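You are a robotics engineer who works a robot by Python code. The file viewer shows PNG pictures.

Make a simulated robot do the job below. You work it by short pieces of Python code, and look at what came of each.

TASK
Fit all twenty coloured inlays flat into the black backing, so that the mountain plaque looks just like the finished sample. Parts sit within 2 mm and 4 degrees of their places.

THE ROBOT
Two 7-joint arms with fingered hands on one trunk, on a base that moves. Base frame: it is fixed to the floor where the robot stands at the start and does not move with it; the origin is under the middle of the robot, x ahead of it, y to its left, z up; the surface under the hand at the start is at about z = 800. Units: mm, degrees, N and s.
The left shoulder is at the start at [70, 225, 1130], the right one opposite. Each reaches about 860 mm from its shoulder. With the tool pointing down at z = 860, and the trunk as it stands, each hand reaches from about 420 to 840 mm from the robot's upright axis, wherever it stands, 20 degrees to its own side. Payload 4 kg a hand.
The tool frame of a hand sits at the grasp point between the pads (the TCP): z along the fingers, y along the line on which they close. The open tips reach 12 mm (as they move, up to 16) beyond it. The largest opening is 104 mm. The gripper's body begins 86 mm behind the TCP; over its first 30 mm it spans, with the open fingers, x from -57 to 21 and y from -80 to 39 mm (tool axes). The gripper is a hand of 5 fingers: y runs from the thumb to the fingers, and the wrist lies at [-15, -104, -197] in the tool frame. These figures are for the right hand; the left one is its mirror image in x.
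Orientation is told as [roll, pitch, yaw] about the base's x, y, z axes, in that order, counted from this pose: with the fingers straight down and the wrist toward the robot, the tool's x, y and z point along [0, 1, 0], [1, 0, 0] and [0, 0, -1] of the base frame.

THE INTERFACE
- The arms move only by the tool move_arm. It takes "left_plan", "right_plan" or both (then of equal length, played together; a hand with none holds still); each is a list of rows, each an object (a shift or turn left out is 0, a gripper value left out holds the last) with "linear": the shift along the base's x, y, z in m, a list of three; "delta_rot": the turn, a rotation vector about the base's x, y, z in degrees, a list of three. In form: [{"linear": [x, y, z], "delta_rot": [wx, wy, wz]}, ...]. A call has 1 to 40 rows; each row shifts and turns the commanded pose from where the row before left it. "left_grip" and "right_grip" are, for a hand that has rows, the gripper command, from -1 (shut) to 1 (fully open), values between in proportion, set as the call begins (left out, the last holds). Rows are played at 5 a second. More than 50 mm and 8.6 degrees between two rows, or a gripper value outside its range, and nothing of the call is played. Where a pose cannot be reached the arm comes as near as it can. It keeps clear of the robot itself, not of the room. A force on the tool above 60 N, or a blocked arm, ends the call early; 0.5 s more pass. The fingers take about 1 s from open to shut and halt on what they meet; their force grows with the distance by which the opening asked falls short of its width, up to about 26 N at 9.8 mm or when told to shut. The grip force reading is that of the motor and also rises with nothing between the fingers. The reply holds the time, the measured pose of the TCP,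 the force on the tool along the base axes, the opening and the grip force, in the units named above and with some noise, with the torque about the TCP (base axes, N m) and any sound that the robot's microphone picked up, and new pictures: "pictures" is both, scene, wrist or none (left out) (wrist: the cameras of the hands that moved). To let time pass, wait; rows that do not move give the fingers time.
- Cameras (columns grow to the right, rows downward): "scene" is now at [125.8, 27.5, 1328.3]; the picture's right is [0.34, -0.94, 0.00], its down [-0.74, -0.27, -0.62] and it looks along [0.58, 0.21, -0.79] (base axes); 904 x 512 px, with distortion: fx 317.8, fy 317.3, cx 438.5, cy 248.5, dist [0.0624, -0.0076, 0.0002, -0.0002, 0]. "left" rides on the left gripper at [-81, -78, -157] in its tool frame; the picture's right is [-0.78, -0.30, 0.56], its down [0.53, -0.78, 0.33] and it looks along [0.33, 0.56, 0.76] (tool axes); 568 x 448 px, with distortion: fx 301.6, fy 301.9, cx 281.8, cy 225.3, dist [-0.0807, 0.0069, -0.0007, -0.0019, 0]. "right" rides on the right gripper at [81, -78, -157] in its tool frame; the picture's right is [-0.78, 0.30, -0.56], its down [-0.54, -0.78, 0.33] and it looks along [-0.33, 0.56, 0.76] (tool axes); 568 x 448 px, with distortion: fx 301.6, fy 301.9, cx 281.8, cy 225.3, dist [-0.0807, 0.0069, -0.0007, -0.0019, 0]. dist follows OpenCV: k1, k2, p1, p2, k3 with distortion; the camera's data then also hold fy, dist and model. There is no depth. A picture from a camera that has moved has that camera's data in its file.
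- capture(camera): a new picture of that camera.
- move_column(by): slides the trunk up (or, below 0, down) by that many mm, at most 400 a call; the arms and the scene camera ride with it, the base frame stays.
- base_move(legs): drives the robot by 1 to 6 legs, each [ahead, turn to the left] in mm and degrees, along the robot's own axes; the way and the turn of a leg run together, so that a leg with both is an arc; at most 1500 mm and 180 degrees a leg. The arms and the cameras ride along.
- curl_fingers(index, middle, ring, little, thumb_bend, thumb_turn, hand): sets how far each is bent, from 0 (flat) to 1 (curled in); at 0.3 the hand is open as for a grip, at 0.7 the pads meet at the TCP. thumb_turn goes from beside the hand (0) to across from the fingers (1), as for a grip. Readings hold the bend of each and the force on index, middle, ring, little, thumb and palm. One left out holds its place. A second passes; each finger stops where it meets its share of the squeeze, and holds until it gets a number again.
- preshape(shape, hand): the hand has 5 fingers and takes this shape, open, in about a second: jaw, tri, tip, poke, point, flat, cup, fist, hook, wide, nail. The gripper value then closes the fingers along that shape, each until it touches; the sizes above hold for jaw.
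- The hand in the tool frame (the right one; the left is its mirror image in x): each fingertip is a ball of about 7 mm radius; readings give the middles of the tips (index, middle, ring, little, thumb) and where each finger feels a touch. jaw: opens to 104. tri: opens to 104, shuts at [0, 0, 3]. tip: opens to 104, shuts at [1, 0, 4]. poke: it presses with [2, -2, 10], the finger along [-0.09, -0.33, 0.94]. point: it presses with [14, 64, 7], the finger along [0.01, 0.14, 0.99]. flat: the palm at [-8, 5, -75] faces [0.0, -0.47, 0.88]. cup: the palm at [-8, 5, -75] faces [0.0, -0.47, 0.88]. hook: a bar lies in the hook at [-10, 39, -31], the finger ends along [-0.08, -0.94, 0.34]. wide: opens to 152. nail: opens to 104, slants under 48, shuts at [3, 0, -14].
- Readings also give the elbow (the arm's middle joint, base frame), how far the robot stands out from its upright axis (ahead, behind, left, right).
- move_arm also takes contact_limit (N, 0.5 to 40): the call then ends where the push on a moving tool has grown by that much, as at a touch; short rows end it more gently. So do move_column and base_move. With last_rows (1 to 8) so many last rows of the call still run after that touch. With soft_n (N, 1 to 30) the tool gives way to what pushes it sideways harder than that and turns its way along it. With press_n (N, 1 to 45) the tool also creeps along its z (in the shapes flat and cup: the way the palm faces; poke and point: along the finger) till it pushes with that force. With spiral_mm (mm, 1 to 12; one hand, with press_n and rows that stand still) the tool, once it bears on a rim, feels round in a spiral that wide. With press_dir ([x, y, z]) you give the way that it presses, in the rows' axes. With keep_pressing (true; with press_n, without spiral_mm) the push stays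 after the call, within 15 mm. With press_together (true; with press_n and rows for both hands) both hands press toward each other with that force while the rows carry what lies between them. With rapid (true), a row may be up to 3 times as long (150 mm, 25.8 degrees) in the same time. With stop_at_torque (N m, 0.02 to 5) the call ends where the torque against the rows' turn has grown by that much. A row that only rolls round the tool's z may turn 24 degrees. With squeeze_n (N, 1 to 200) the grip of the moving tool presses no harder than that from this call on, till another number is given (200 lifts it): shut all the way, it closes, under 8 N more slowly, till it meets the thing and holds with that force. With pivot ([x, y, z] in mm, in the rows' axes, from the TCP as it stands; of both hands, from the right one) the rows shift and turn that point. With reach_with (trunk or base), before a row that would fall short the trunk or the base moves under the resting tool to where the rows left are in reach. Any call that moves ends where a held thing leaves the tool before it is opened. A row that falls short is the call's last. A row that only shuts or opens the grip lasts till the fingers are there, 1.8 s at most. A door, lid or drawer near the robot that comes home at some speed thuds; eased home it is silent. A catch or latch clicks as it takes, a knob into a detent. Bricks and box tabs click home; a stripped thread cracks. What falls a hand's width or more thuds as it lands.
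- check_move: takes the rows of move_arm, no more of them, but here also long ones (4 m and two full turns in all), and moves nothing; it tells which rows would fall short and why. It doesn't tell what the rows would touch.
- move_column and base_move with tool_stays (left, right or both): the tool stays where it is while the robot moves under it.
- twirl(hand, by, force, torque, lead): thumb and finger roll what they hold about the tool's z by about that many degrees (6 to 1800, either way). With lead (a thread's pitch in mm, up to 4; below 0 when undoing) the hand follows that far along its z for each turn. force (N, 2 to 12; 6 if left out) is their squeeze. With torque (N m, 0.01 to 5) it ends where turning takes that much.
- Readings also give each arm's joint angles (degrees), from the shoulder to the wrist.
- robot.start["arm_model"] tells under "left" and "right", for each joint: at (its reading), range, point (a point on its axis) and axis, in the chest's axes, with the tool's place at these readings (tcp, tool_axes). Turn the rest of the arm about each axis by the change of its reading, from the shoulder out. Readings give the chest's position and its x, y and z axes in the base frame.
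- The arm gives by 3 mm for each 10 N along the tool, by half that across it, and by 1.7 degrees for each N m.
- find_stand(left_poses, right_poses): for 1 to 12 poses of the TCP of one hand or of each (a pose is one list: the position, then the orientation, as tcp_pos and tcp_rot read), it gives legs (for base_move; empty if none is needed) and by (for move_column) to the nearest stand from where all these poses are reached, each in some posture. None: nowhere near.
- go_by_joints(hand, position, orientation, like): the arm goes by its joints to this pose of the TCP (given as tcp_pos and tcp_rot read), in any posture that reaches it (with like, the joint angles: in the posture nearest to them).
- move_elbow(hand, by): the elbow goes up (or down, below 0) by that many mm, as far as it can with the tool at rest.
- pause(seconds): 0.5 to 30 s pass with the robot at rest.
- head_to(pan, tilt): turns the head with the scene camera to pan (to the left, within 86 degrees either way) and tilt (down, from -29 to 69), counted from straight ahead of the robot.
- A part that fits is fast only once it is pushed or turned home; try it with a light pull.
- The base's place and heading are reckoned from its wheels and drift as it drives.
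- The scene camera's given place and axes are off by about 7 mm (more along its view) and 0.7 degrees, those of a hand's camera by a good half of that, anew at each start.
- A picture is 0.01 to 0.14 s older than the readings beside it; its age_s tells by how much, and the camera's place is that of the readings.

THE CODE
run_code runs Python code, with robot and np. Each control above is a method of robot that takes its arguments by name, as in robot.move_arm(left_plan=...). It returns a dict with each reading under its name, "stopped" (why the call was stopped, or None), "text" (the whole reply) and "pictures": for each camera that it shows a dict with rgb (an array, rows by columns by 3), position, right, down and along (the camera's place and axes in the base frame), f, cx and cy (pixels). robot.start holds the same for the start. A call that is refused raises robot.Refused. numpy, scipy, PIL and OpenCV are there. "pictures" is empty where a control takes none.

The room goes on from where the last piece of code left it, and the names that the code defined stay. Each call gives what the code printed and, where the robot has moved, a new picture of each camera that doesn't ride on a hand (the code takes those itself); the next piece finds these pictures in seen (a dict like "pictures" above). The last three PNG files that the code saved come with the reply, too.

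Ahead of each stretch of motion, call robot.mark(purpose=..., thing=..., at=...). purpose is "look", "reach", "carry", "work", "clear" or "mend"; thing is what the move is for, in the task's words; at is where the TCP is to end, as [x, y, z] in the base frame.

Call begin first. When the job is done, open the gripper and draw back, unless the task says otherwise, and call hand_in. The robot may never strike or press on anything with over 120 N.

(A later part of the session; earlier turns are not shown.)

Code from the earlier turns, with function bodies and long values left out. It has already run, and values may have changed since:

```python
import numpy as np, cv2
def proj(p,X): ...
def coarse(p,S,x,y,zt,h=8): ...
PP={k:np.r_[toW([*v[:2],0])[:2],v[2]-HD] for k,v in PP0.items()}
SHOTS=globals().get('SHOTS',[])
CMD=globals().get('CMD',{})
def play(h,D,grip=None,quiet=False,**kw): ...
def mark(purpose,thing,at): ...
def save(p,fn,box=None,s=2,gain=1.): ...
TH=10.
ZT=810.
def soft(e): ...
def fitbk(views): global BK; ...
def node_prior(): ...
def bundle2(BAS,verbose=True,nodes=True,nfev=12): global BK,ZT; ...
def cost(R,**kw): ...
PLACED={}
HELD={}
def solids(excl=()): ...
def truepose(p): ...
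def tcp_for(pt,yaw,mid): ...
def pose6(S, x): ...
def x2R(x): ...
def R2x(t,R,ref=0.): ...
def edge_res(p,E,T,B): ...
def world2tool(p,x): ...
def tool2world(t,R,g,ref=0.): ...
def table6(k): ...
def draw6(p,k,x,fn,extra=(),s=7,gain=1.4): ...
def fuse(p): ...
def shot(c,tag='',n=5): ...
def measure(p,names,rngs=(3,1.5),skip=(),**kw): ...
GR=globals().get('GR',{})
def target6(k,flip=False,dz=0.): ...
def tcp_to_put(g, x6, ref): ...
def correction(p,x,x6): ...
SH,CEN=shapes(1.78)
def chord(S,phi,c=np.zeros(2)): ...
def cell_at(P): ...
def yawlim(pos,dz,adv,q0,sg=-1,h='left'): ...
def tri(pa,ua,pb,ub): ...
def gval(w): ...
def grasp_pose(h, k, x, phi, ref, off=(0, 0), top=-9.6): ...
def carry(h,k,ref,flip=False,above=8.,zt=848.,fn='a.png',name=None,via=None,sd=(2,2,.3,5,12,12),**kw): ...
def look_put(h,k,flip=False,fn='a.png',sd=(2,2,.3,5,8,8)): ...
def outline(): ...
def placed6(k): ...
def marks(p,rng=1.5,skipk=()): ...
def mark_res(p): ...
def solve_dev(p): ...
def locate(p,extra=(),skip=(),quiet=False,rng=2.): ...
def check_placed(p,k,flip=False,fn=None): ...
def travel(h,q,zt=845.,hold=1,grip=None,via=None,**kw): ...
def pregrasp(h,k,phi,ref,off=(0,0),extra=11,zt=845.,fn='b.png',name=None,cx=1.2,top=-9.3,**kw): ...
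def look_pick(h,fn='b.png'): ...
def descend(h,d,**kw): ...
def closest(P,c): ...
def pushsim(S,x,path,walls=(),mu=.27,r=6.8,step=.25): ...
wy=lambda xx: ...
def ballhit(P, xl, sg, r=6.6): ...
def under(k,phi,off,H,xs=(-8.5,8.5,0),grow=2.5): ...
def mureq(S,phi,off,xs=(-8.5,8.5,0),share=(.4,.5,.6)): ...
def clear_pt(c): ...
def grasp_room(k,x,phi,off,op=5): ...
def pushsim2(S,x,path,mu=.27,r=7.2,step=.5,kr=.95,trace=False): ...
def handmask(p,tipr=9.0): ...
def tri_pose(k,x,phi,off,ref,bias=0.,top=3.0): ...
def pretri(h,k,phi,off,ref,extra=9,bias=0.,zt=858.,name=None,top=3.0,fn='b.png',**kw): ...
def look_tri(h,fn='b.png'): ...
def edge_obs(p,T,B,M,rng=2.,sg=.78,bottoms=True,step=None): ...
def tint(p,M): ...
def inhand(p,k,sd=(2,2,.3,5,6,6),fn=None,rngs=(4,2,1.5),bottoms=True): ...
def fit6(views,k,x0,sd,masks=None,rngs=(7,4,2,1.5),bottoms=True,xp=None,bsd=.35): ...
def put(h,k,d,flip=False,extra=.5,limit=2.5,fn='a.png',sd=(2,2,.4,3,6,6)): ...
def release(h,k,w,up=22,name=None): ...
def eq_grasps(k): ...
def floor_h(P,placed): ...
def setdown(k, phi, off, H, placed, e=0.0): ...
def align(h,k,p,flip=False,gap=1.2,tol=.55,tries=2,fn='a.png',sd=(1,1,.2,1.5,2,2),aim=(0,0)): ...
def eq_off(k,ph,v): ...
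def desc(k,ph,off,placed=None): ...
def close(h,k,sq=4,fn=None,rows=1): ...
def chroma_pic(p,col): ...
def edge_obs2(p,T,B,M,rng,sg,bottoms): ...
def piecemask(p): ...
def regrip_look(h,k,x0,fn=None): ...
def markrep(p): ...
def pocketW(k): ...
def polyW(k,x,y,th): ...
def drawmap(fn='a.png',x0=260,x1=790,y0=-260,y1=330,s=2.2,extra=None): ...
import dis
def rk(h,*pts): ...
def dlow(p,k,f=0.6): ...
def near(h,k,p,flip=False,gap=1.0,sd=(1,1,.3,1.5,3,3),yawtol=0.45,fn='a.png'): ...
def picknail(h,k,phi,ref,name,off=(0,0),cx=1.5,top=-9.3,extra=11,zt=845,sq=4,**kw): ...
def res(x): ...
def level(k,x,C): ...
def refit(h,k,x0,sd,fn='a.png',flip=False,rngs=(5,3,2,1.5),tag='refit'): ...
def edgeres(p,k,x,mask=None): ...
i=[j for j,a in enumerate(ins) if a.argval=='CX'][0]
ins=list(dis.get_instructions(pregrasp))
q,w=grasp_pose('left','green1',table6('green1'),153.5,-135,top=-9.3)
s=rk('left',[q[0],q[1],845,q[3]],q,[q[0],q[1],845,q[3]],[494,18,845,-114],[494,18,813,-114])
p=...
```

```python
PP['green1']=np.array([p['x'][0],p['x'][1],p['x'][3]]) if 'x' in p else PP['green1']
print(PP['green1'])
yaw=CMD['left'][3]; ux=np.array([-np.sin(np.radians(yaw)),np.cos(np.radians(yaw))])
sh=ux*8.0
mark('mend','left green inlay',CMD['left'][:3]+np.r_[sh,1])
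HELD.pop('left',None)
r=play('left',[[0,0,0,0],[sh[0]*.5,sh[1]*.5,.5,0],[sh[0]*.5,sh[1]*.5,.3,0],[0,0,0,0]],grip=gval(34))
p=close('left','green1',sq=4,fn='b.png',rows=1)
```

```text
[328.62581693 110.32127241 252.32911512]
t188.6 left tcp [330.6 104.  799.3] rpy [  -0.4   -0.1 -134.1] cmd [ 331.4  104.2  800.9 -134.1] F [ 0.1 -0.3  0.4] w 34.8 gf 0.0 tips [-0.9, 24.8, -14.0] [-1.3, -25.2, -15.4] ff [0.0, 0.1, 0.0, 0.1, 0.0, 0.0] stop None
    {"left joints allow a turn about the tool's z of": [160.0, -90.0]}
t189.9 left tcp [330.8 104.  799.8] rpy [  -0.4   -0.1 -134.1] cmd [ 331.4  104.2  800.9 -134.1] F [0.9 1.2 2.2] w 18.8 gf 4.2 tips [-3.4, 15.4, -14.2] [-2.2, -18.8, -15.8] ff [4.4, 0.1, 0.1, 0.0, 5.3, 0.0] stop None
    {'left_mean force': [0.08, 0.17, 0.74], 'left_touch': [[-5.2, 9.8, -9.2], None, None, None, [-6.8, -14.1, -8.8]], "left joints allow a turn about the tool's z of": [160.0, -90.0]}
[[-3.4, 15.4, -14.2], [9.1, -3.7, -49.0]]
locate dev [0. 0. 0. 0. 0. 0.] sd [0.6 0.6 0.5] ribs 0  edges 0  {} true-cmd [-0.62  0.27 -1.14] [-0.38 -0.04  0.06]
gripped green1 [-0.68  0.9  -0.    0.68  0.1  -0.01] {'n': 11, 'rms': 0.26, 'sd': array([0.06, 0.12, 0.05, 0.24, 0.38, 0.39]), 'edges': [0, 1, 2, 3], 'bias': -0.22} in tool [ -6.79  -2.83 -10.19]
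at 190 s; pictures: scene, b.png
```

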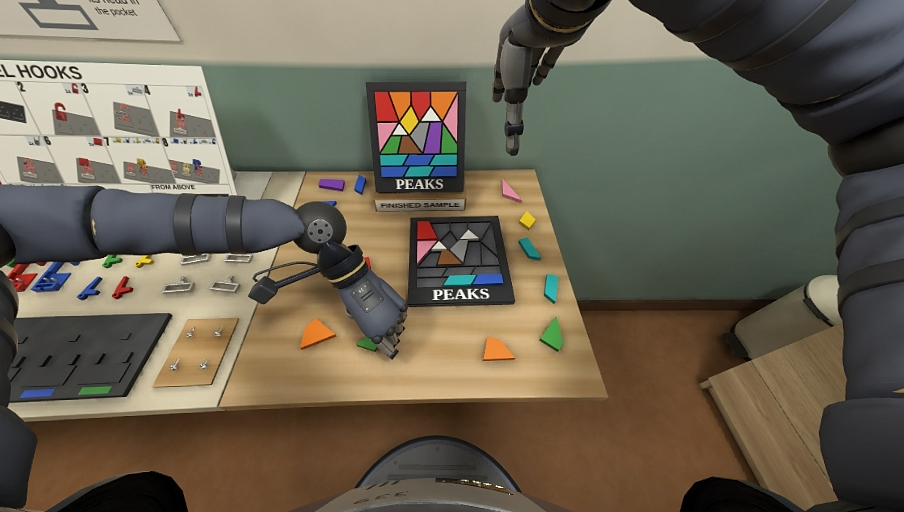

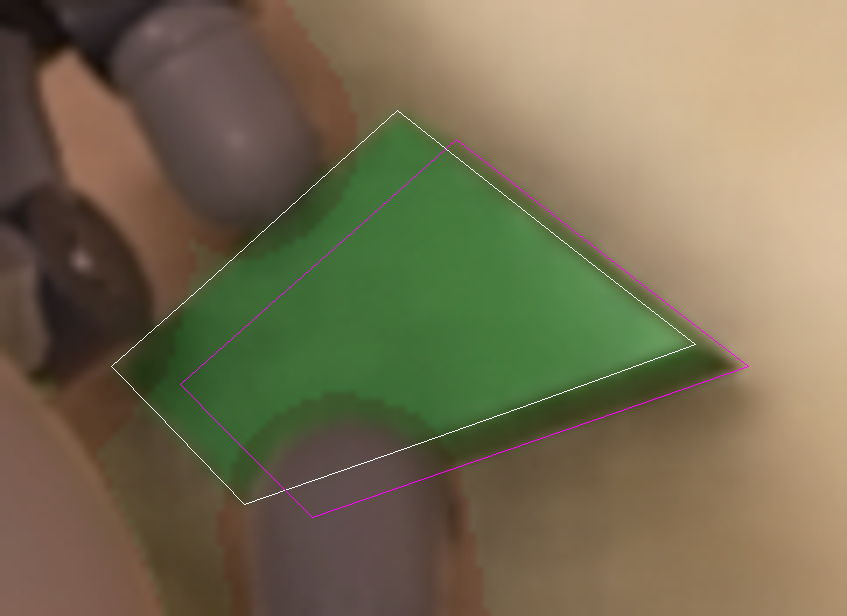

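```python
p=carry('left','green1',-114,zt=845,above=11.5,name='left green',sd=(1.5,1.5,1.2,3,8,8)); d,g=dlow(p,'green1'); print(d,g)
```

```text
t192.8 left tcp [499.5  13.1 819.7] rpy [   0.    -0.1 -114.9] cmd [ 498.9   12.7  821.9 -114.6] F [ 0.7 -0.  -1. ] w 17.3 gf 4.2 tips [-2.9, 15.5, -13.7] [-2.9, -19.0, -15.4] ff [5.2, 0.1, 0.0, 0.0, 5.1, 0.0] stop None
    {'left_touch': [[-6.2, 10.7, -7.6], None, None, None, [-9.0, -13.9, -8.4]], "left joints allow a turn about the tool's z of": [120.0, -40.0]}
locate dev [ 0.71 -0.79 -0.01 -0.09 -0.03  0.01] sd [0.05 0.08 0.09] ribs 11 1.44 edges 32 0.79 {'teal1': 0.19} true-cmd [ 1.28 -0.43 -1.99] [ 0.06 -0.17 -0.29]
held [494.58  17.02 828.79 -86.24   3.43   3.26] change [-0.68 -0.7  -1.01  1.6   3.64  3.58] {'n': 16, 'rms': 0.49, 'sd': array([0.23, 0.54, 0.85, 0.37, 1.22, 0.77]), 'edges': [0, 1, 2, 3], 'bias': -0.02}
to go [-0.74  0.95 -8.48 -1.32] in tool [-7.12 -1.91 -8.88]
[-0.40276502  0.58963231 -8.48415182 -1.31569766] 2.353395683823692
at 193 s; pictures: scene, a.png
```

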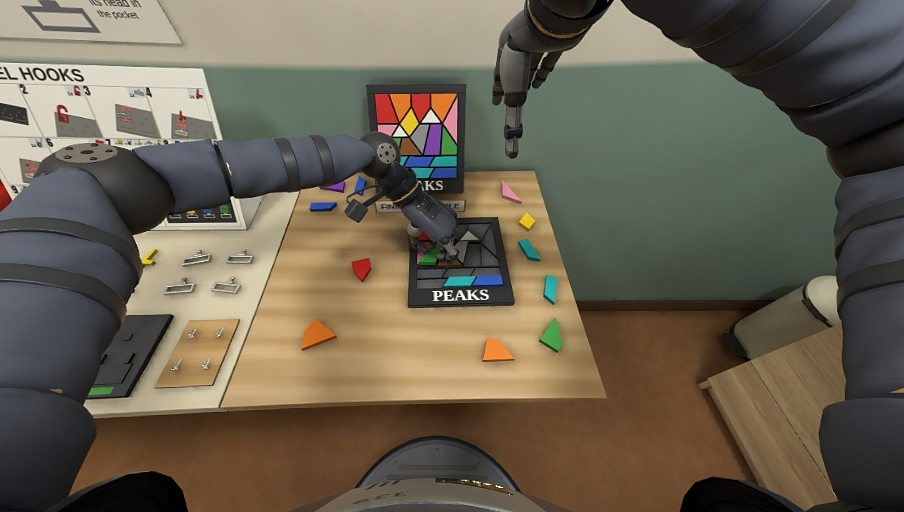

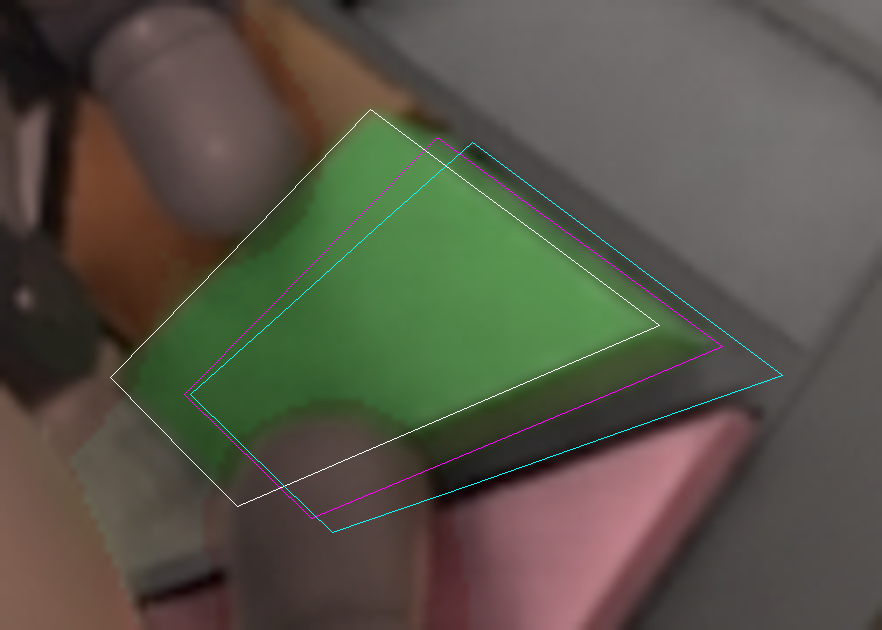

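```python
def botoff(p,k,flip=False):
    e=np.array(pose6(SH[k],p['x']))[1]-np.array(pose6(SH[k],target6(k,flip)))[1]; print(np.round(e,2).tolist()); return e
p=near('left','green1',p,gap=0.8,sd=(1,1,.6,1.5,4,4)); e=botoff(p,'green1')
```

```text
t193.6 left tcp [499.5  12.5 820.3] rpy [   0.    -0.2 -116.1] cmd [ 498.5   13.3  820.4 -115.9] F [-0.   0.8 -0.2] w 17.3 gf 4.0 tips [-2.9, 15.5, -13.7] [-2.9, -19.0, -15.4] ff [5.4, 0.1, 0.0, 0.0, 5.1, 0.0] stop None
    {'left_touch': [[-7.3, 11.2, -7.0], None, None, None, [-8.5, -13.7, -8.4]], "left joints allow a turn about the tool's z of": [120.0, -40.0]}
locate dev [ 1.15 -0.07 -0.75 -0.07 -0.04 -0.02] sd [0.06 0.08 0.08] ribs 10 1.57 edges 33 0.76 {'teal1': 0.11} true-cmd [ 2.59 -0.25 -0.45] [ 0.04 -0.23 -0.21]
held [495.51  17.95 828.87 -88.01   4.81   3.05] change [-0.08  0.03  0.08 -0.54  1.36 -0.18] {'n': 16, 'rms': 0.54, 'sd': array([0.14, 0.34, 0.52, 0.31, 1.07, 0.62]), 'edges': [0, 1, 2, 3], 'bias': 0.1}
to go [-1.53  0.19 -8.56  0.46] in tool [-7.2  -1.91 -8.96]
bottom to go [-1.21 -0.31 -8.56  0.46] gap 2.06
[[1.02, 0.58, 7.72], [1.31, 0.7, 11.49], [0.96, 0.81, 8.58], [0.82, 0.65, 6.06]]
at 194 s; pictures: scene, a.png
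```

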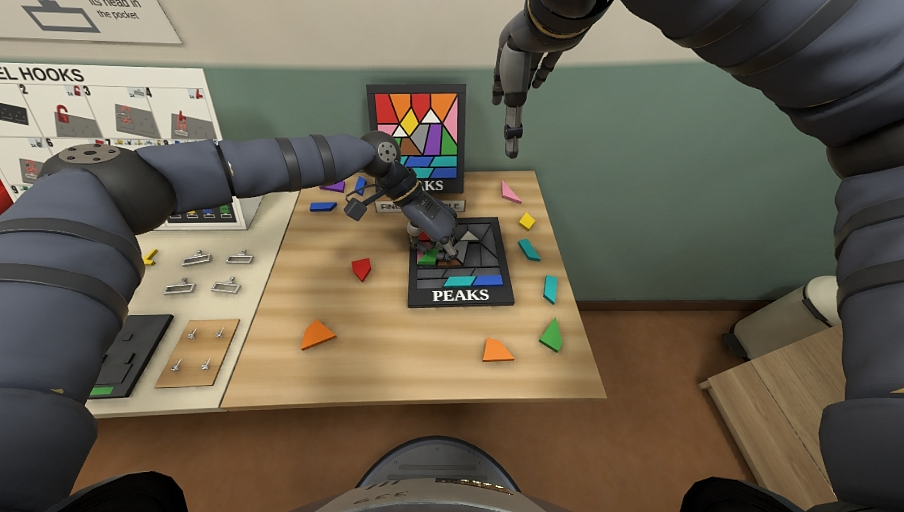

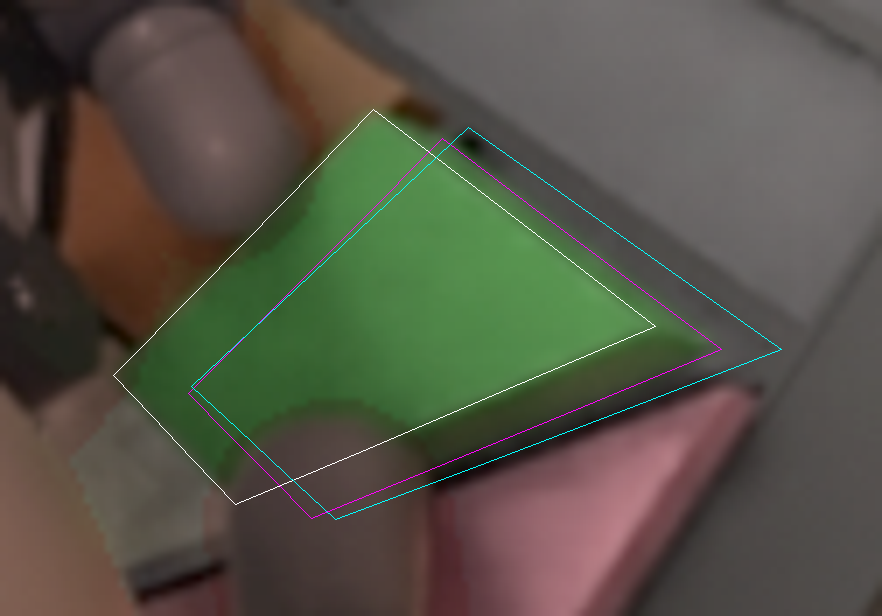

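```python
p=near('left','green1',p,gap=0.5,sd=(.7,.7,.4,1,3,3),yawtol=0.8); e=botoff(p,'green1')
```

```text
t194.4 left tcp [497.7  12.2 817.5] rpy [  -0.1   -0.1 -116.1] cmd [ 497.3   13.   818.8 -115.9] F [-0.2  0.5 -0.2] w 17.3 gf 4.0 tips [-2.9, 15.5, -13.7] [-2.9, -19.0, -15.4] ff [5.2, 0.1, 0.1, 0.1, 5.1, 0.1] stop None
    {'left_touch': [[-6.7, 10.9, -6.7], None, None, None, [-9.0, -14.3, -8.2]], "left joints allow a turn about the tool's z of": [120.0, -40.0]}
locate dev [ 1.01 -0.43  0.3  -0.08 -0.07 -0.04] sd [0.05 0.07 0.08] ribs 9 1.56 edges 34 0.7 {'teal1': 0.07, 'orange1': 7.19} true-cmd [ 1.61 -0.8  -0.63] [-0.03 -0.21 -0.2 ]
held [493.34  17.01 826.98 -87.83   3.77   4.4 ] change [ 0.01 -0.07 -0.16  0.17 -1.1   1.3 ] {'n': 16, 'rms': 0.64, 'sd': array([0.11, 0.24, 0.36, 0.28, 0.98, 0.66]), 'edges': [0, 1, 2, 3], 'bias': 0.01}
to go [ 0.63  1.11 -6.67  0.28] in tool [-7.16 -1.85 -8.81]
bottom to go [ 1.09  0.71 -6.67  0.28] gap 0.07
[[-1.42, -0.47, 5.39], [-1.14, -0.44, 9.54], [-1.4, -0.37, 7.21], [-1.56, -0.43, 4.07]]
at 194 s; pictures: scene, a.png
```

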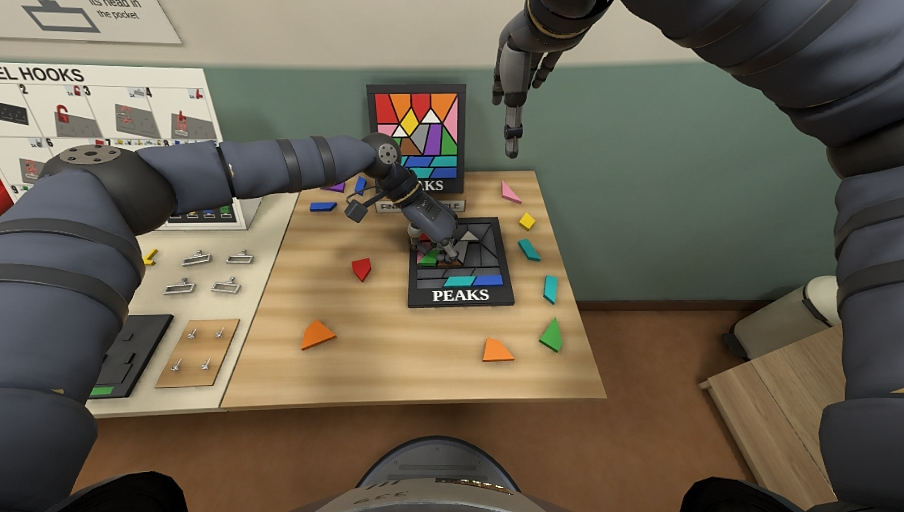

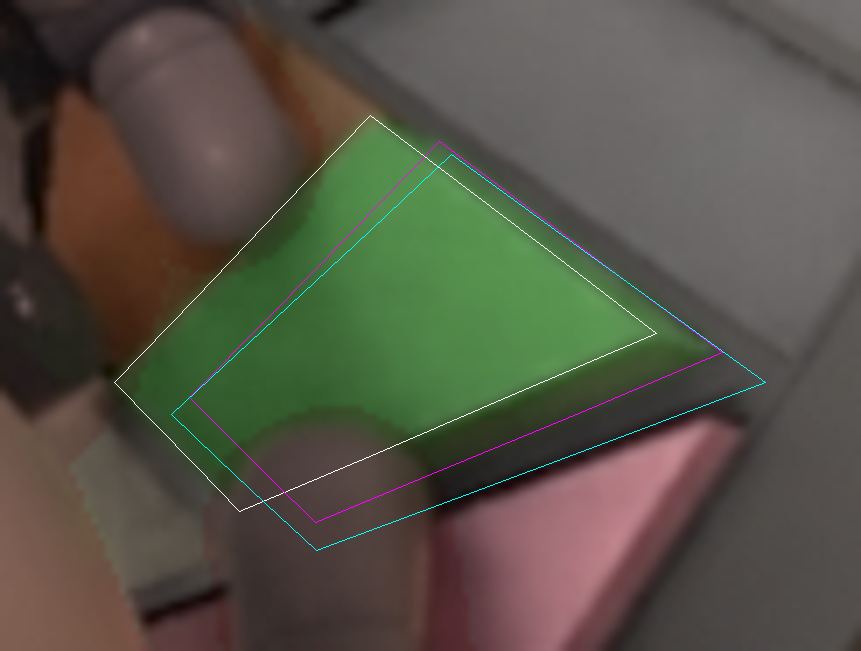

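```python
GR['left']=p['g']
r=play('left',[[.6,.35,0,0],[.25,.1,-.8,0],[0,0,-1.2,0],[0,0,-1.2,0],[0,0,-1.0,0],[0,0,0,0]],contact_limit=2.5)
p=look_put('left','green1',False,'a.png',(.7,.7,.4,1,4,4)); e=botoff(p,'green1')
```

```text
t195.8 left tcp [498.5  12.3 814.1] rpy [  -0.1   -0.1 -116.1] cmd [ 498.2   13.4  814.6 -115.9] F [-0.4  0.9  0. ] w 17.3 gf 4.1 tips [-2.9, 15.5, -13.7] [-2.9, -19.0, -15.4] ff [5.4, 0.1, 0.0, 0.0, 5.1, 0.0] stop None
    {'left_touch': [[-6.0, 11.2, -7.4], None, None, None, [-9.4, -14.1, -8.1]], "left joints allow a turn about the tool's z of": [120.0, -40.0]}
locate dev [ 0.57 -0.82  0.33 -0.11 -0.05 -0.03] sd [0.05 0.08 0.08] ribs 9 1.67 edges 32 0.78 {'orange1': 6.72} true-cmd [ 1.49 -1.27  0.23] [-0.   -0.21 -0.21]
held [494.07  17.06 823.64 -88.22   5.36   3.07] change [-0.    0.07  0.01 -0.37  1.61 -1.3 ] {'n': 12, 'rms': 0.32, 'sd': array([0.12, 0.25, 0.37, 0.35, 1.15, 0.83]), 'edges': [0, 1, 2, 3], 'bias': 0.13}
to go [-0.07  1.1  -3.34  0.67] in tool [-7.19 -1.91 -8.82]
[[-0.42, -0.27, 2.5], [-0.04, -0.06, 6.52], [-0.53, 0.08, 3.28], [-0.7, -0.19, 0.66]]
at 196 s; pictures: scene, a.png
```

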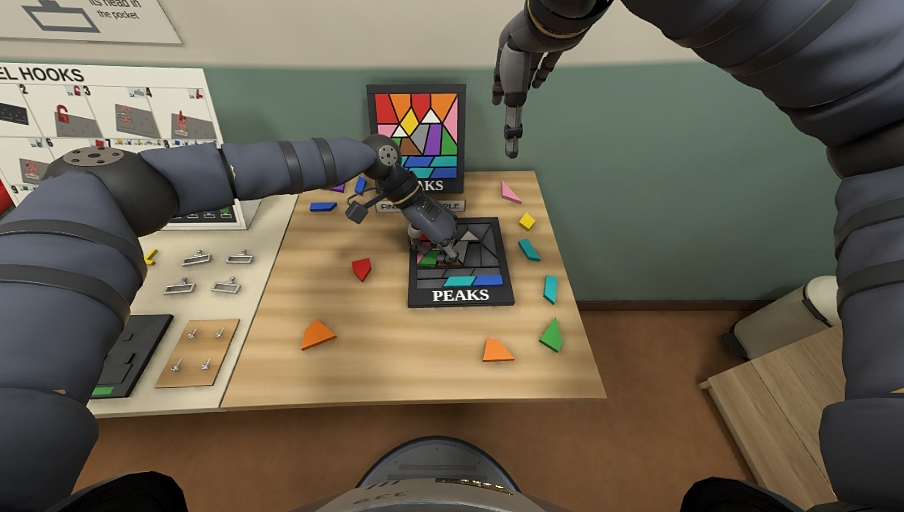

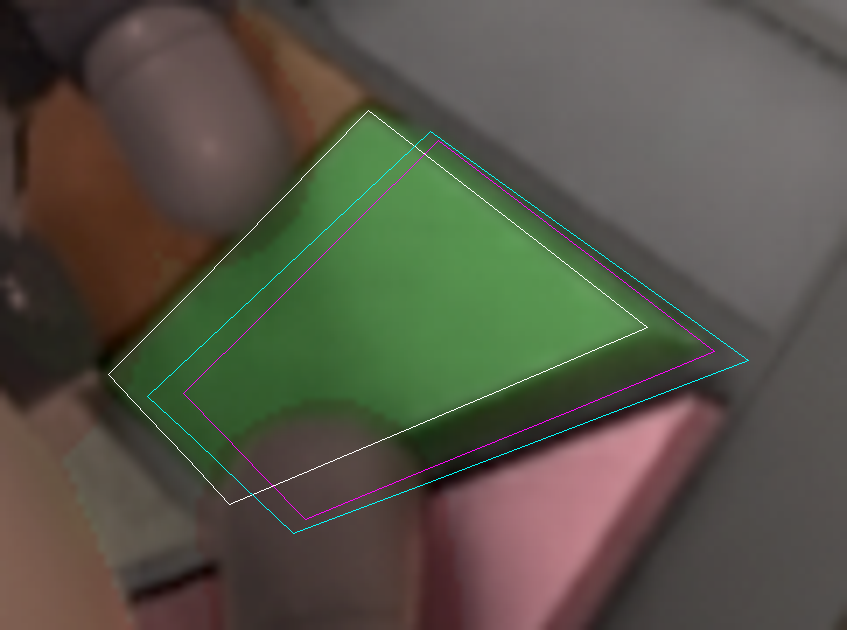

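```python
r=play('left',[[.1,.2,-.7,0],[0,0,-.6,0]],contact_limit=2.5)
r=release('left','green1',30,up=28,name='left green'); p=shot('left','after green1'); print(check_placed(p,'green1',fn='a.png'))
save(p,'b.png',(130,130,430,400),3.5,1.3)
```

```text
t196.4 left tcp [499.2  14.1 813.9] rpy [   0.    -0.2 -116.2] cmd [ 498.3   13.6  813.3 -115.9] F [-0.1 -0.6  1.1] w 17.4 gf 4.1 tips [-2.9, 15.5, -13.7] [-2.9, -19.0, -15.4] ff [5.6, 0.1, 0.0, 0.1, 5.0, 0.0] stop None
    {'left_touch': [[-6.8, 10.6, -6.5], None, None, None, [-8.9, -14.6, -8.3]], "left joints allow a turn about the tool's z of": [120.0, -40.0]}
locate dev [ 0.59 -0.65 -0.36 -0.1  -0.01 -0.03] sd [0.06 0.07 0.11] ribs 8 1.43 edges 47 0.78 {'teal1': 0.19, 'green2': 0.27, 'orange1': 7.08} true-cmd [ 0.34 -1.34 -0.16] [-0.05 -0.22 -0.23]
placed green1 flat fit [-0.78  0.53  0.01] 16 0.34 [0, 1, 2] free [-0.65  0.47  0.06  0.09  1.25 -0.89] 0.24 [0.21 0.48 0.97 0.41 1.99 1.16]
(array([493.16453927,  18.62660765, 820.30895637, -87.54617578,   0.00060188,  -0.00120495]), array([493.2957973 ,  18.56695205, 820.37162523, -87.46629829,   1.25275638,  -0.88858518]))
at 199 s; pictures: scene, a.png, b.png
```

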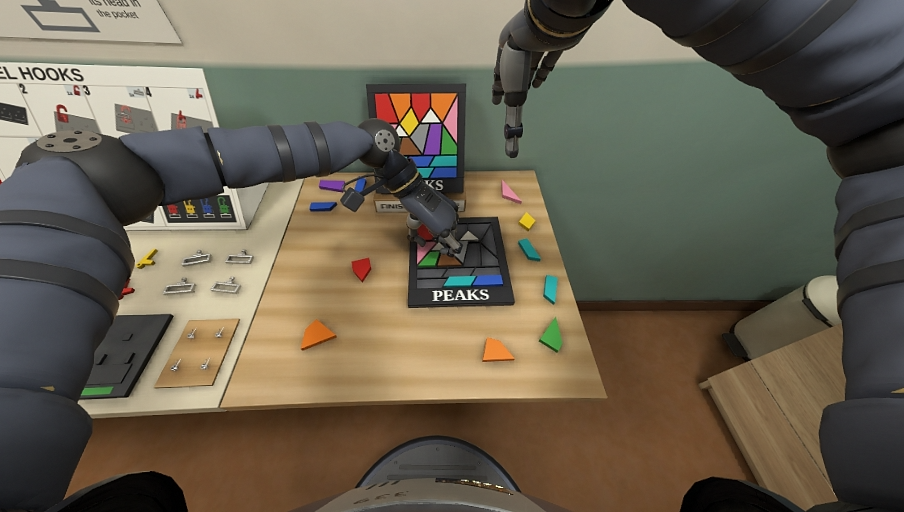

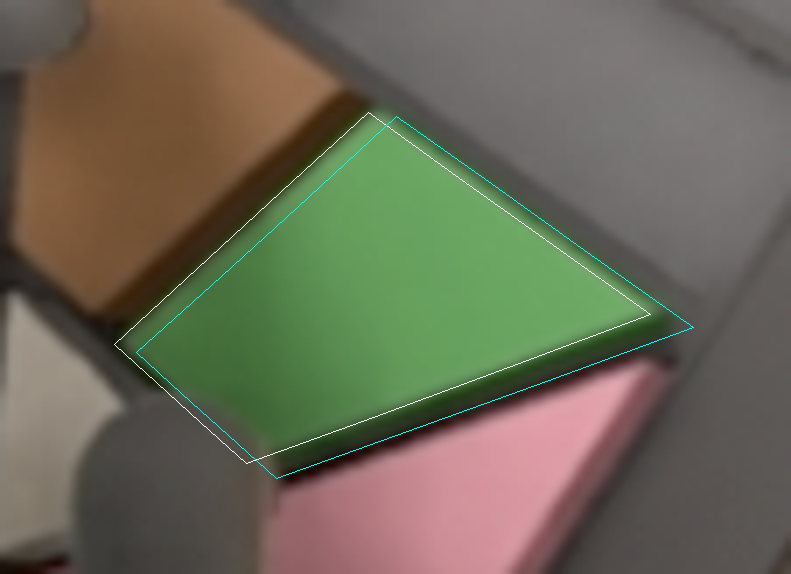

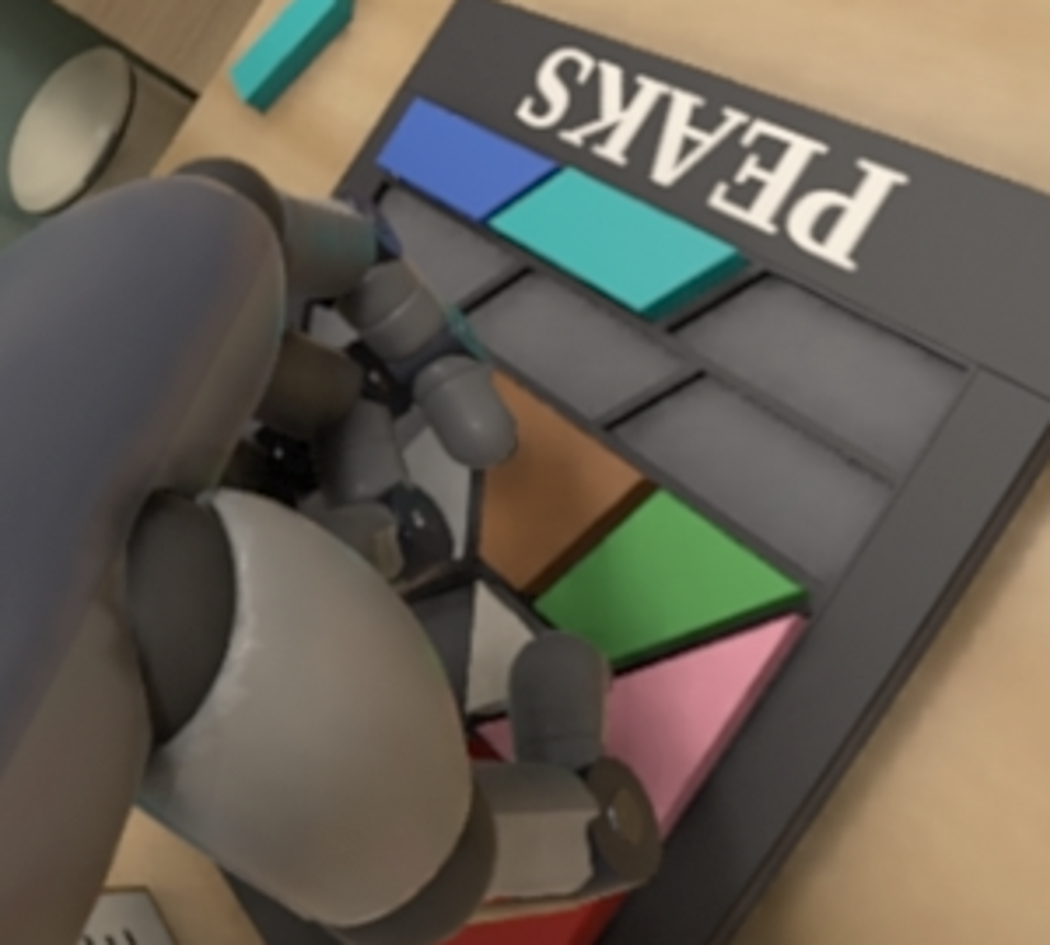

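```python
pk=[s for s in SHOTS if s.get('tag','').startswith('pre brown')][-1]
print(PP['orange1'], proj(pk,np.array([[307,-90,810.]])), proj(p,np.array([[307,-90,810.]])))
o=coarse(p,SH['orange1'],315,-89,ZT,TH); print(o if not isinstance(o,list) else o[:3])
save(p,'b.png',s=2); save(pk,'c.png',s=2)
```

```text
[306.91957702 -89.68390539 345.01500109] [[461.29692941 331.75464758]] [[354.78968706  54.84008247]]
[(array([314.86874334, -95.17784835, 344.97720309]), np.float64(5.568940990843314)), (array([316.73951808, -91.93442358, 235.13466091]), np.float64(15.6977315047321)), (array([311.95212576, -91.45527249, 109.19571635]), np.float64(18.337614231248445))]
at 199 s; pictures: b.png, c.png
```

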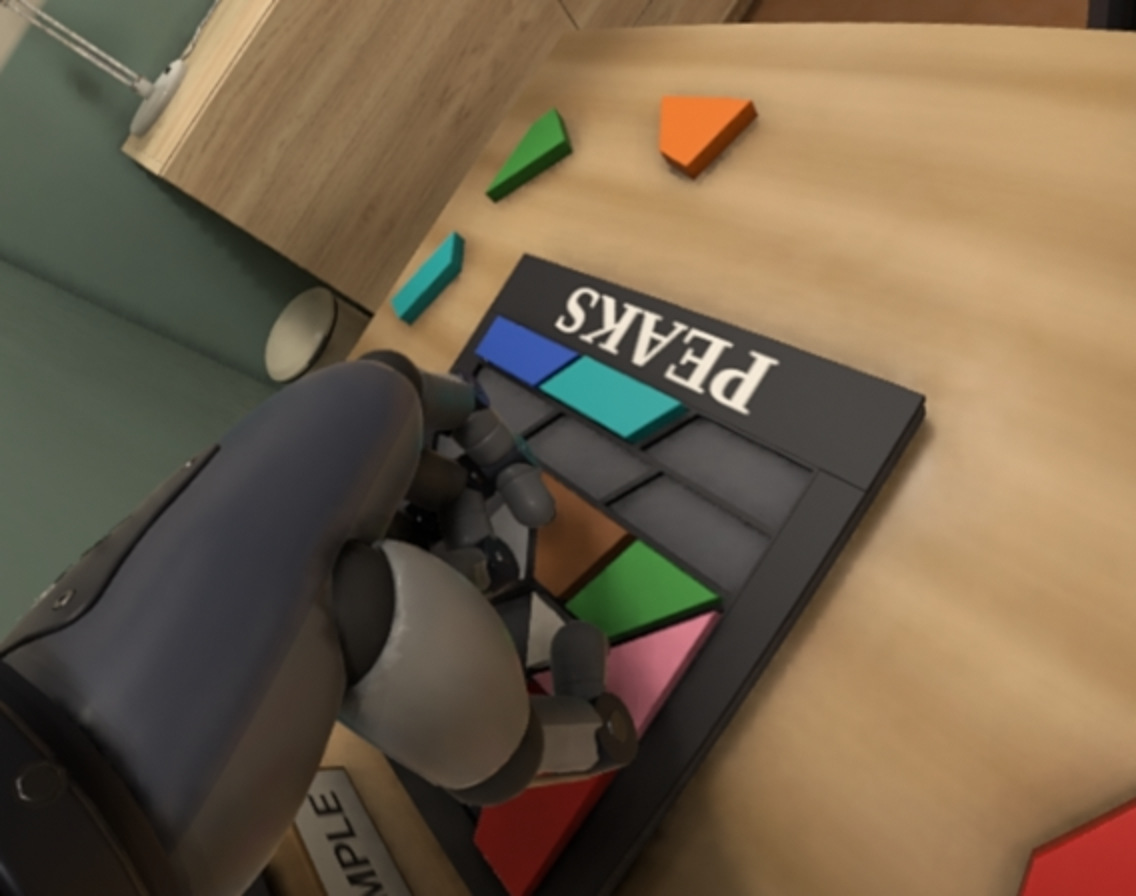

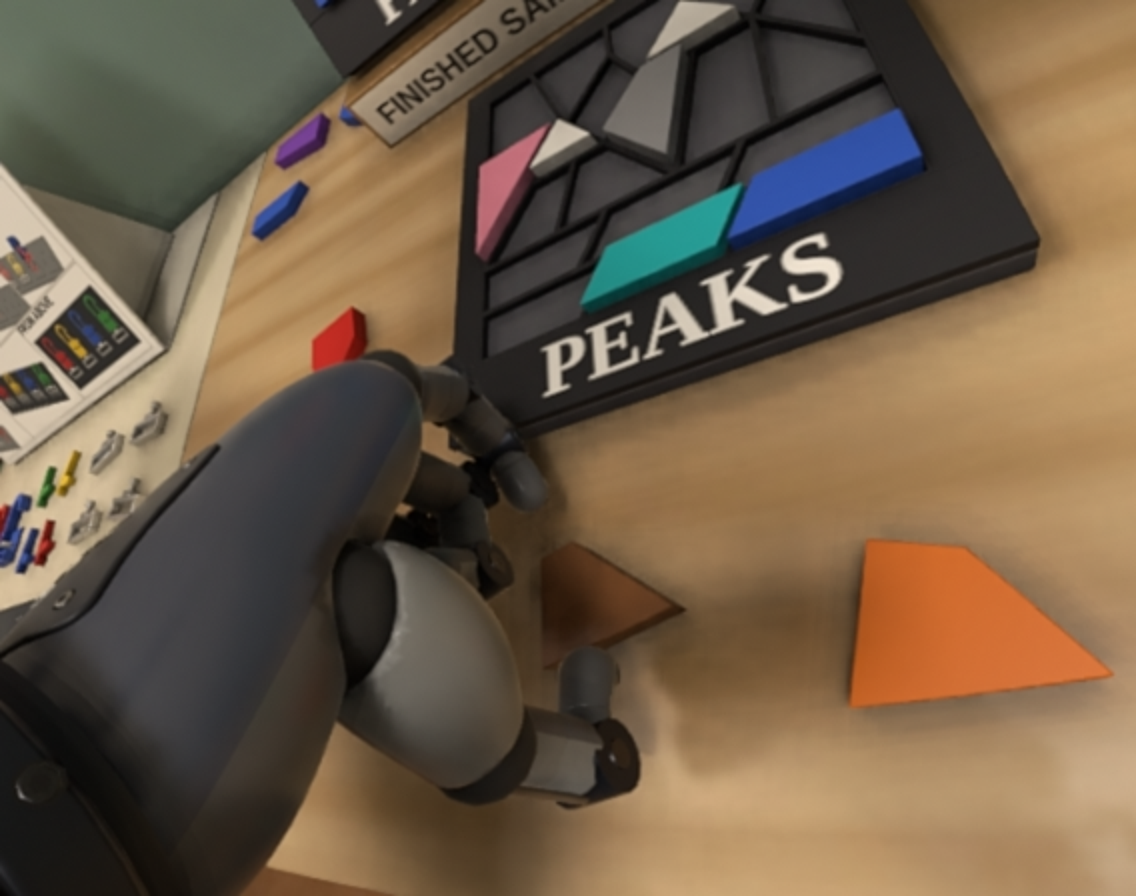

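```python
x,info=fit6([pk],'orange1',np.r_[314.9,-95.2,ZT,345,0,0],(4,4,.05,5,.05,.05),rngs=(6,3,1.5)); print(x,info)
PP['orange1']=np.array([x[0],x[1],x[3]])
def widths(k,th,yaw,us=(-8,-4,0,4,8)):
    # chord length along tool y at tool-x offsets from the centroid
    uy=np.array([np.cos(np.radians(yaw-th)),np.sin(np.radians(yaw-th))]); ux=np.array([-uy[1],uy[0]])
    Q=np.c_[np.array(SH[k])@ux,np.array(SH[k])@uy]; out=[]
    for u in us:
        ys=[a[1]+(b[1]-a[1])*(u-a[0])/(b[0]-a[0]) for a,b in zip(Q,np.roll(Q,-1,0)) if (a[0]-u)*(b[0]-u)<=0 and a[0]!=b[0]]
        out.append((u,round(min(ys),1),round(max(ys),1),round(max(ys)-min(ys),1)))
    return out
q,w=grasp_pose('left','orange1',table6('orange1'),9,-6,top=-9.3); print(q,w,widths('orange1',PP['orange1'][2],q[3]))
s=rk('left',[q[0],q[1],845,q[3]],q,[q[0],q[1],845,q[3]],[576,-2,845,-79],[576,-2,813,-79]); print(s[:300])
ww=widths('orange1',PP['orange1'][2],q[3])
if s.startswith('every') and ww[3][3]>ww[1][3]: p=picknail('left','orange1',9,-6,'left orange',cx=2.0)
```

```text
[314.64097499 -95.66511486 810.00788009 344.91202426   0.00145036  -0.00547985] {'n': 22, 'rms': 0.6, 'sd': array([0.03, 0.03, 0.05, 0.1 , 0.05, 0.05]), 'edges': [0, 1, 2, 3], 'bias': -0.31}
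[317.22078385 -98.25331437 800.71081477  -6.08797574] 33.50492032060946 [(-8, np.float64(-13.6), np.float64(15.6), np.float64(29.2)), (-4, np.float64(-14.2), np.float64(17.9), np.float64(32.1)), (0, np.float64(-14.9), np.float64(18.6), np.float64(33.5)), (4, np.float64(-15.6), np.float64(19.3), np.float64(34.9)), (8, np.float64(-16.3), np.float64(20.0), np.float64(36.2))]
every row is in reach
left fingertips at the last pose, as now bent (base frame): [[703.0, 79.0, 827.0], [720.0, 103.0, 859.0], [736.0, 102.0, 868.0], [747.0, 101.0, 874.0], [714.0, 125.0, 827.0]]
t202.8 left tcp [317.6 -97.4 811.6] rpy [-0.1 -0.1 -6.5] cmd [317.3 -98.  813.   -6.1] F [-1.1  0.5  0.1] w 45.9 gf 0.1 tips [-1.1, 30.2, -14.1] [-0.9, -31.3, -15.1] ff [0.0, 0.0, 0.0, 0.1, 0.0, 0.0] stop None
    {"left joints allow a turn about the tool's z of": [90.0, -60.0]}
locate dev [ 0.16 -0.51  0.96 -0.03 -0.07  0.02] sd [0.24 0.15 0.24] ribs 19 0.29 edges 12 2.73 {'teal3': 0.14, 'teal1': 0.3, 'green2': 0.21} true-cmd [ 0.47  0.06 -0.45] [-0.15 -0.16 -0.39]
pick orange1 [-0.26  0.28 -0.19] {'n': 23, 'rms': 0.75, 'sd': array([0.05, 0.07, 0.05, 0.18, 0.05, 0.05]), 'edges': [0, 1, 2, 3], 'bias': -0.04}
to go [ -0.74   0.2  -11.83   0.2 ] width 33.5
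t203.9 left tcp [317.  -97.4 801.7] rpy [-0.1 -0.1 -6. ] cmd [316.5 -97.8 800.7  -5.9] F [-0.6 -1.   0.7] w 45.9 gf 0.0 tips [-1.1, 30.2, -14.1] [-0.9, -31.3, -15.1] ff [0.1, 0.0, 0.1, 0.1, 0.0, 0.0] stop None
    {"left joints allow a turn about the tool's z of": [90.0, -60.0]}
t205.6 left tcp [316.8 -97.6 802.2] rpy [-0.1 -0.1 -6. ] cmd [316.5 -97.8 800.7  -5.9] F [0.8 0.1 0.2] w 26.6 gf 4.1 tips [-1.8, 19.1, -12.3] [-1.7, -22.7, -14.2] ff [4.6, 0.1, 0.0, 0.0, 4.8, 0.0] stop None
    {'left_mean force': [0.04, 0.07, 0.24], 'left_touch': [[2.1, 15.9, -6.9], None, None, None, [1.5, -17.5, -7.4]], "left joints allow a turn about the tool's z of": [90.0, -60.0]}
[[-1.8, 19.1, -12.3], [8.8, -4.8, -52.1]]
locate dev [-0.29 -0.12  0.18 -0.04 -0.03  0.02] sd [0.24 0.15 0.23] ribs 17 0.36 edges 13 1.69 {'teal3': 0.13, 'teal1': 0.34, 'green2': 0.08} true-cmd [ 0.28 -0.01  1.76] [-0.17 -0.12 -0.07]
gripped orange1 [-0.18  0.04  0.    1.56 -0.15 -0.03] {'n': 11, 'rms': 0.41, 'sd': array([0.08, 0.09, 0.05, 0.22, 0.36, 0.4 ]), 'edges': [0, 1, 3], 'bias': 0.06} in tool [ 2.11 -2.82 -7.6 ]
at 206 s; pictures: scene, c.png, b.png
```

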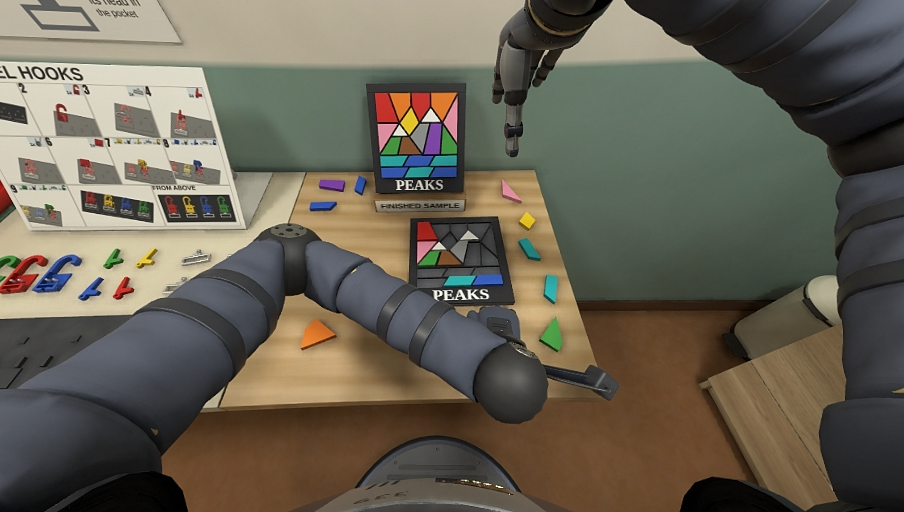

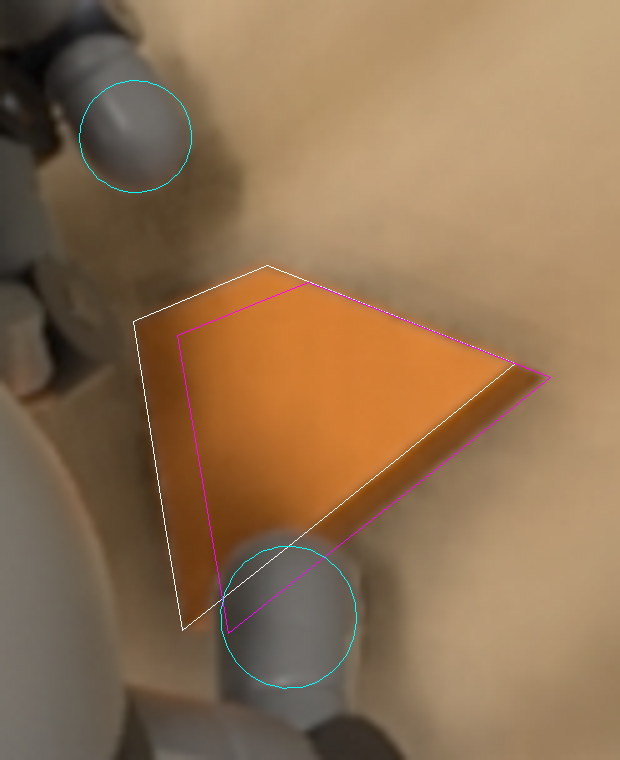

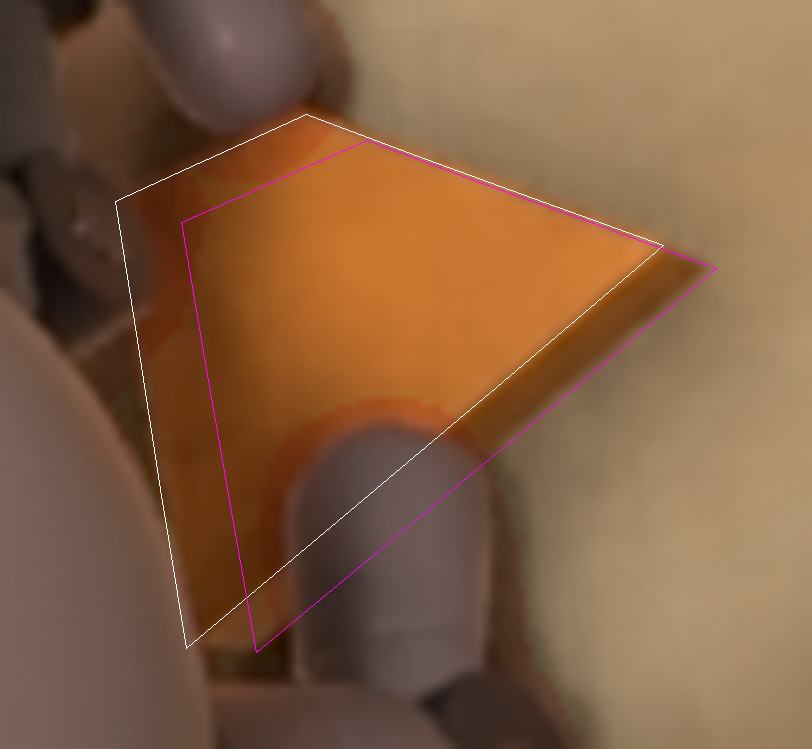

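```python
r=play('left',[[0,0,-1.2,0],[0,0,-1.0,0],[0,0,0,0]],contact_limit=8)
x0=p['x'].copy(); p=regrip_look('left','orange1',x0,fn='b.png')
```

```text
t206.5 left tcp [315.9 -96.9 799.4] rpy [-0.2 -0.2 -6. ] cmd [316.5 -97.8 798.5  -5.9] F [-0.3 -1.2  4.3] w 27.0 gf 4.0 tips [-2.8, 20.1, -13.1] [-2.8, -22.8, -13.9] ff [6.2, 0.0, 0.0, 0.0, 6.3, 0.1] stop None
    {'left_touch': [[0.7, 14.5, -8.3], None, None, None, [0.8, -17.7, -7.0]], "left joints allow a turn about the tool's z of": [90.0, -60.0]}
locate dev [ 0.6  -0.93  0.63 -0.05 -0.01  0.03] sd [0.25 0.15 0.23] ribs 17 0.36 edges 14 1.31 {'teal1': 0.36, 'green2': 0.21} true-cmd [ 0.48 -0.4   1.61] [-0.27 -0.21 -0.08]
gripped orange1 [-0.14  0.32  0.    1.54 -0.33 -0.05] {'n': 9, 'rms': 0.52, 'sd': array([0.19, 0.38, 0.05, 0.25, 0.37, 0.4 ]), 'edges': [0, 1], 'bias': 0.05} in tool [ 2.73 -3.02 -9.96]
at 207 s; pictures: scene, b.png
```

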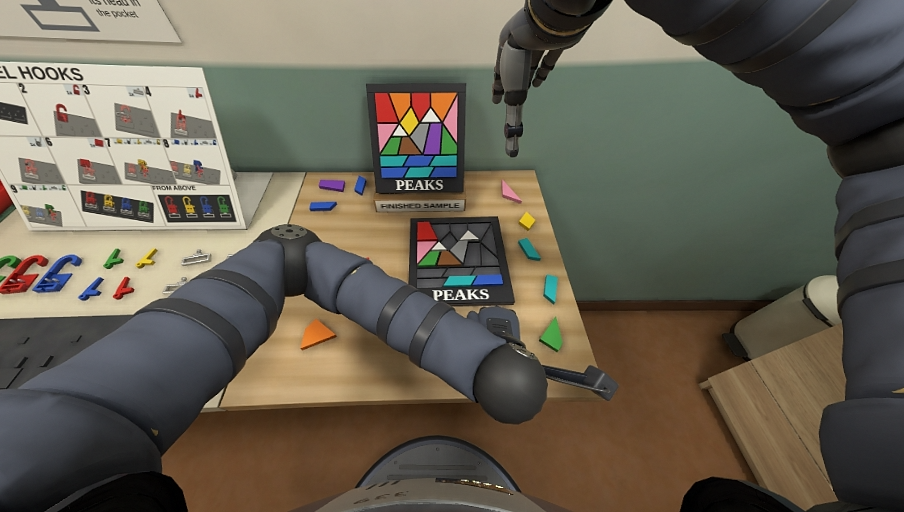

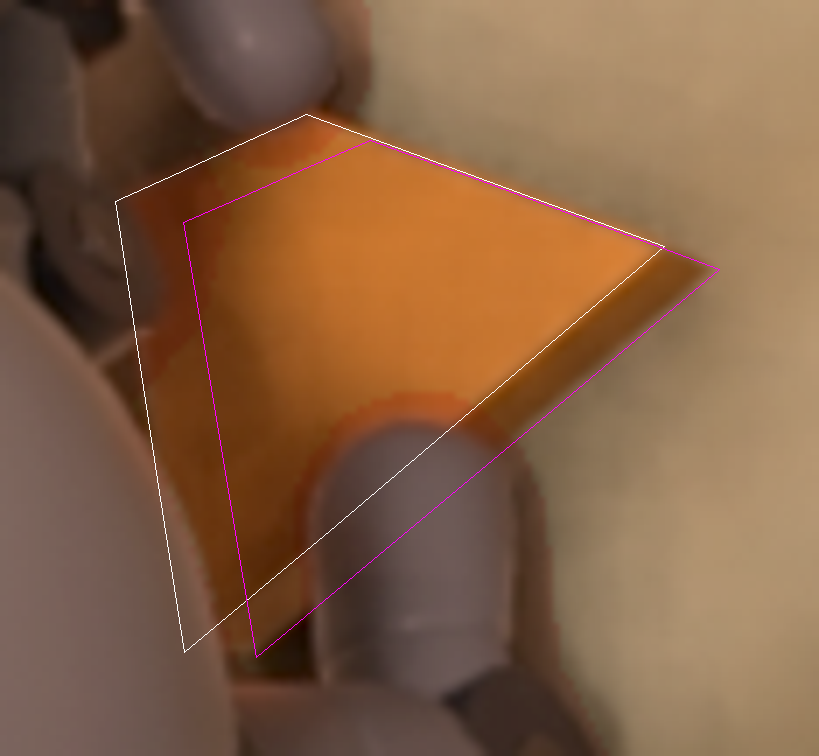

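```python
p=carry('left','orange1',-79,zt=845,above=11,name='left orange',sd=(1.5,1.5,1.0,3,8,8)); d,g=dlow(p,'orange1'); print(d,g); e=botoff(p,'orange1')
```

```text
t210.2 left tcp [574.9  -4.8 821.2] rpy [  0.1  -0.2 -79.8] cmd [574.   -5.3 821.6 -79.8] F [-0.4 -0.4  0.1] w 26.8 gf 4.4 tips [-2.8, 20.1, -13.1] [-2.2, -22.6, -13.4] ff [5.6, 0.1, 0.0, 0.0, 5.7, 0.0] stop None
    {'left_touch': [[1.2, 15.6, -7.9], None, None, None, [1.2, -18.6, -6.8]], "left joints allow a turn about the tool's z of": [70.0, -190.0]}
locate dev [-0.   -0.18  0.52 -0.03 -0.03  0.06] sd [0.03 0.04 0.07] ribs 27 0.83 edges 94 1.26 {'yellow': 0.47, 'teal3': 0.67} true-cmd [0.97 0.34 0.38] [ 0.04 -0.22 -0.  ]
held [576.77  -1.23 831.57 -88.39  -1.48  -5.56] change [-0.37  0.21 -0.1  -0.84 -1.37 -5.56] {'n': 11, 'rms': 0.31, 'sd': array([0.49, 0.33, 0.95, 0.34, 1.38, 1.72]), 'edges': [0, 1], 'bias': 0.04}
to go [ -0.53  -0.61 -11.27   0.84] in tool [ 2.4  -3.3  -9.56]
[ -1.11198027  -0.45695002 -11.2653705    0.84140451] 4.104450969340633
[[1.83, 0.09, 12.44], [1.76, 0.76, 8.1], [1.28, 0.37, 11.5], [1.18, 0.08, 13.58]]
at 210 s; pictures: scene, a.png
```

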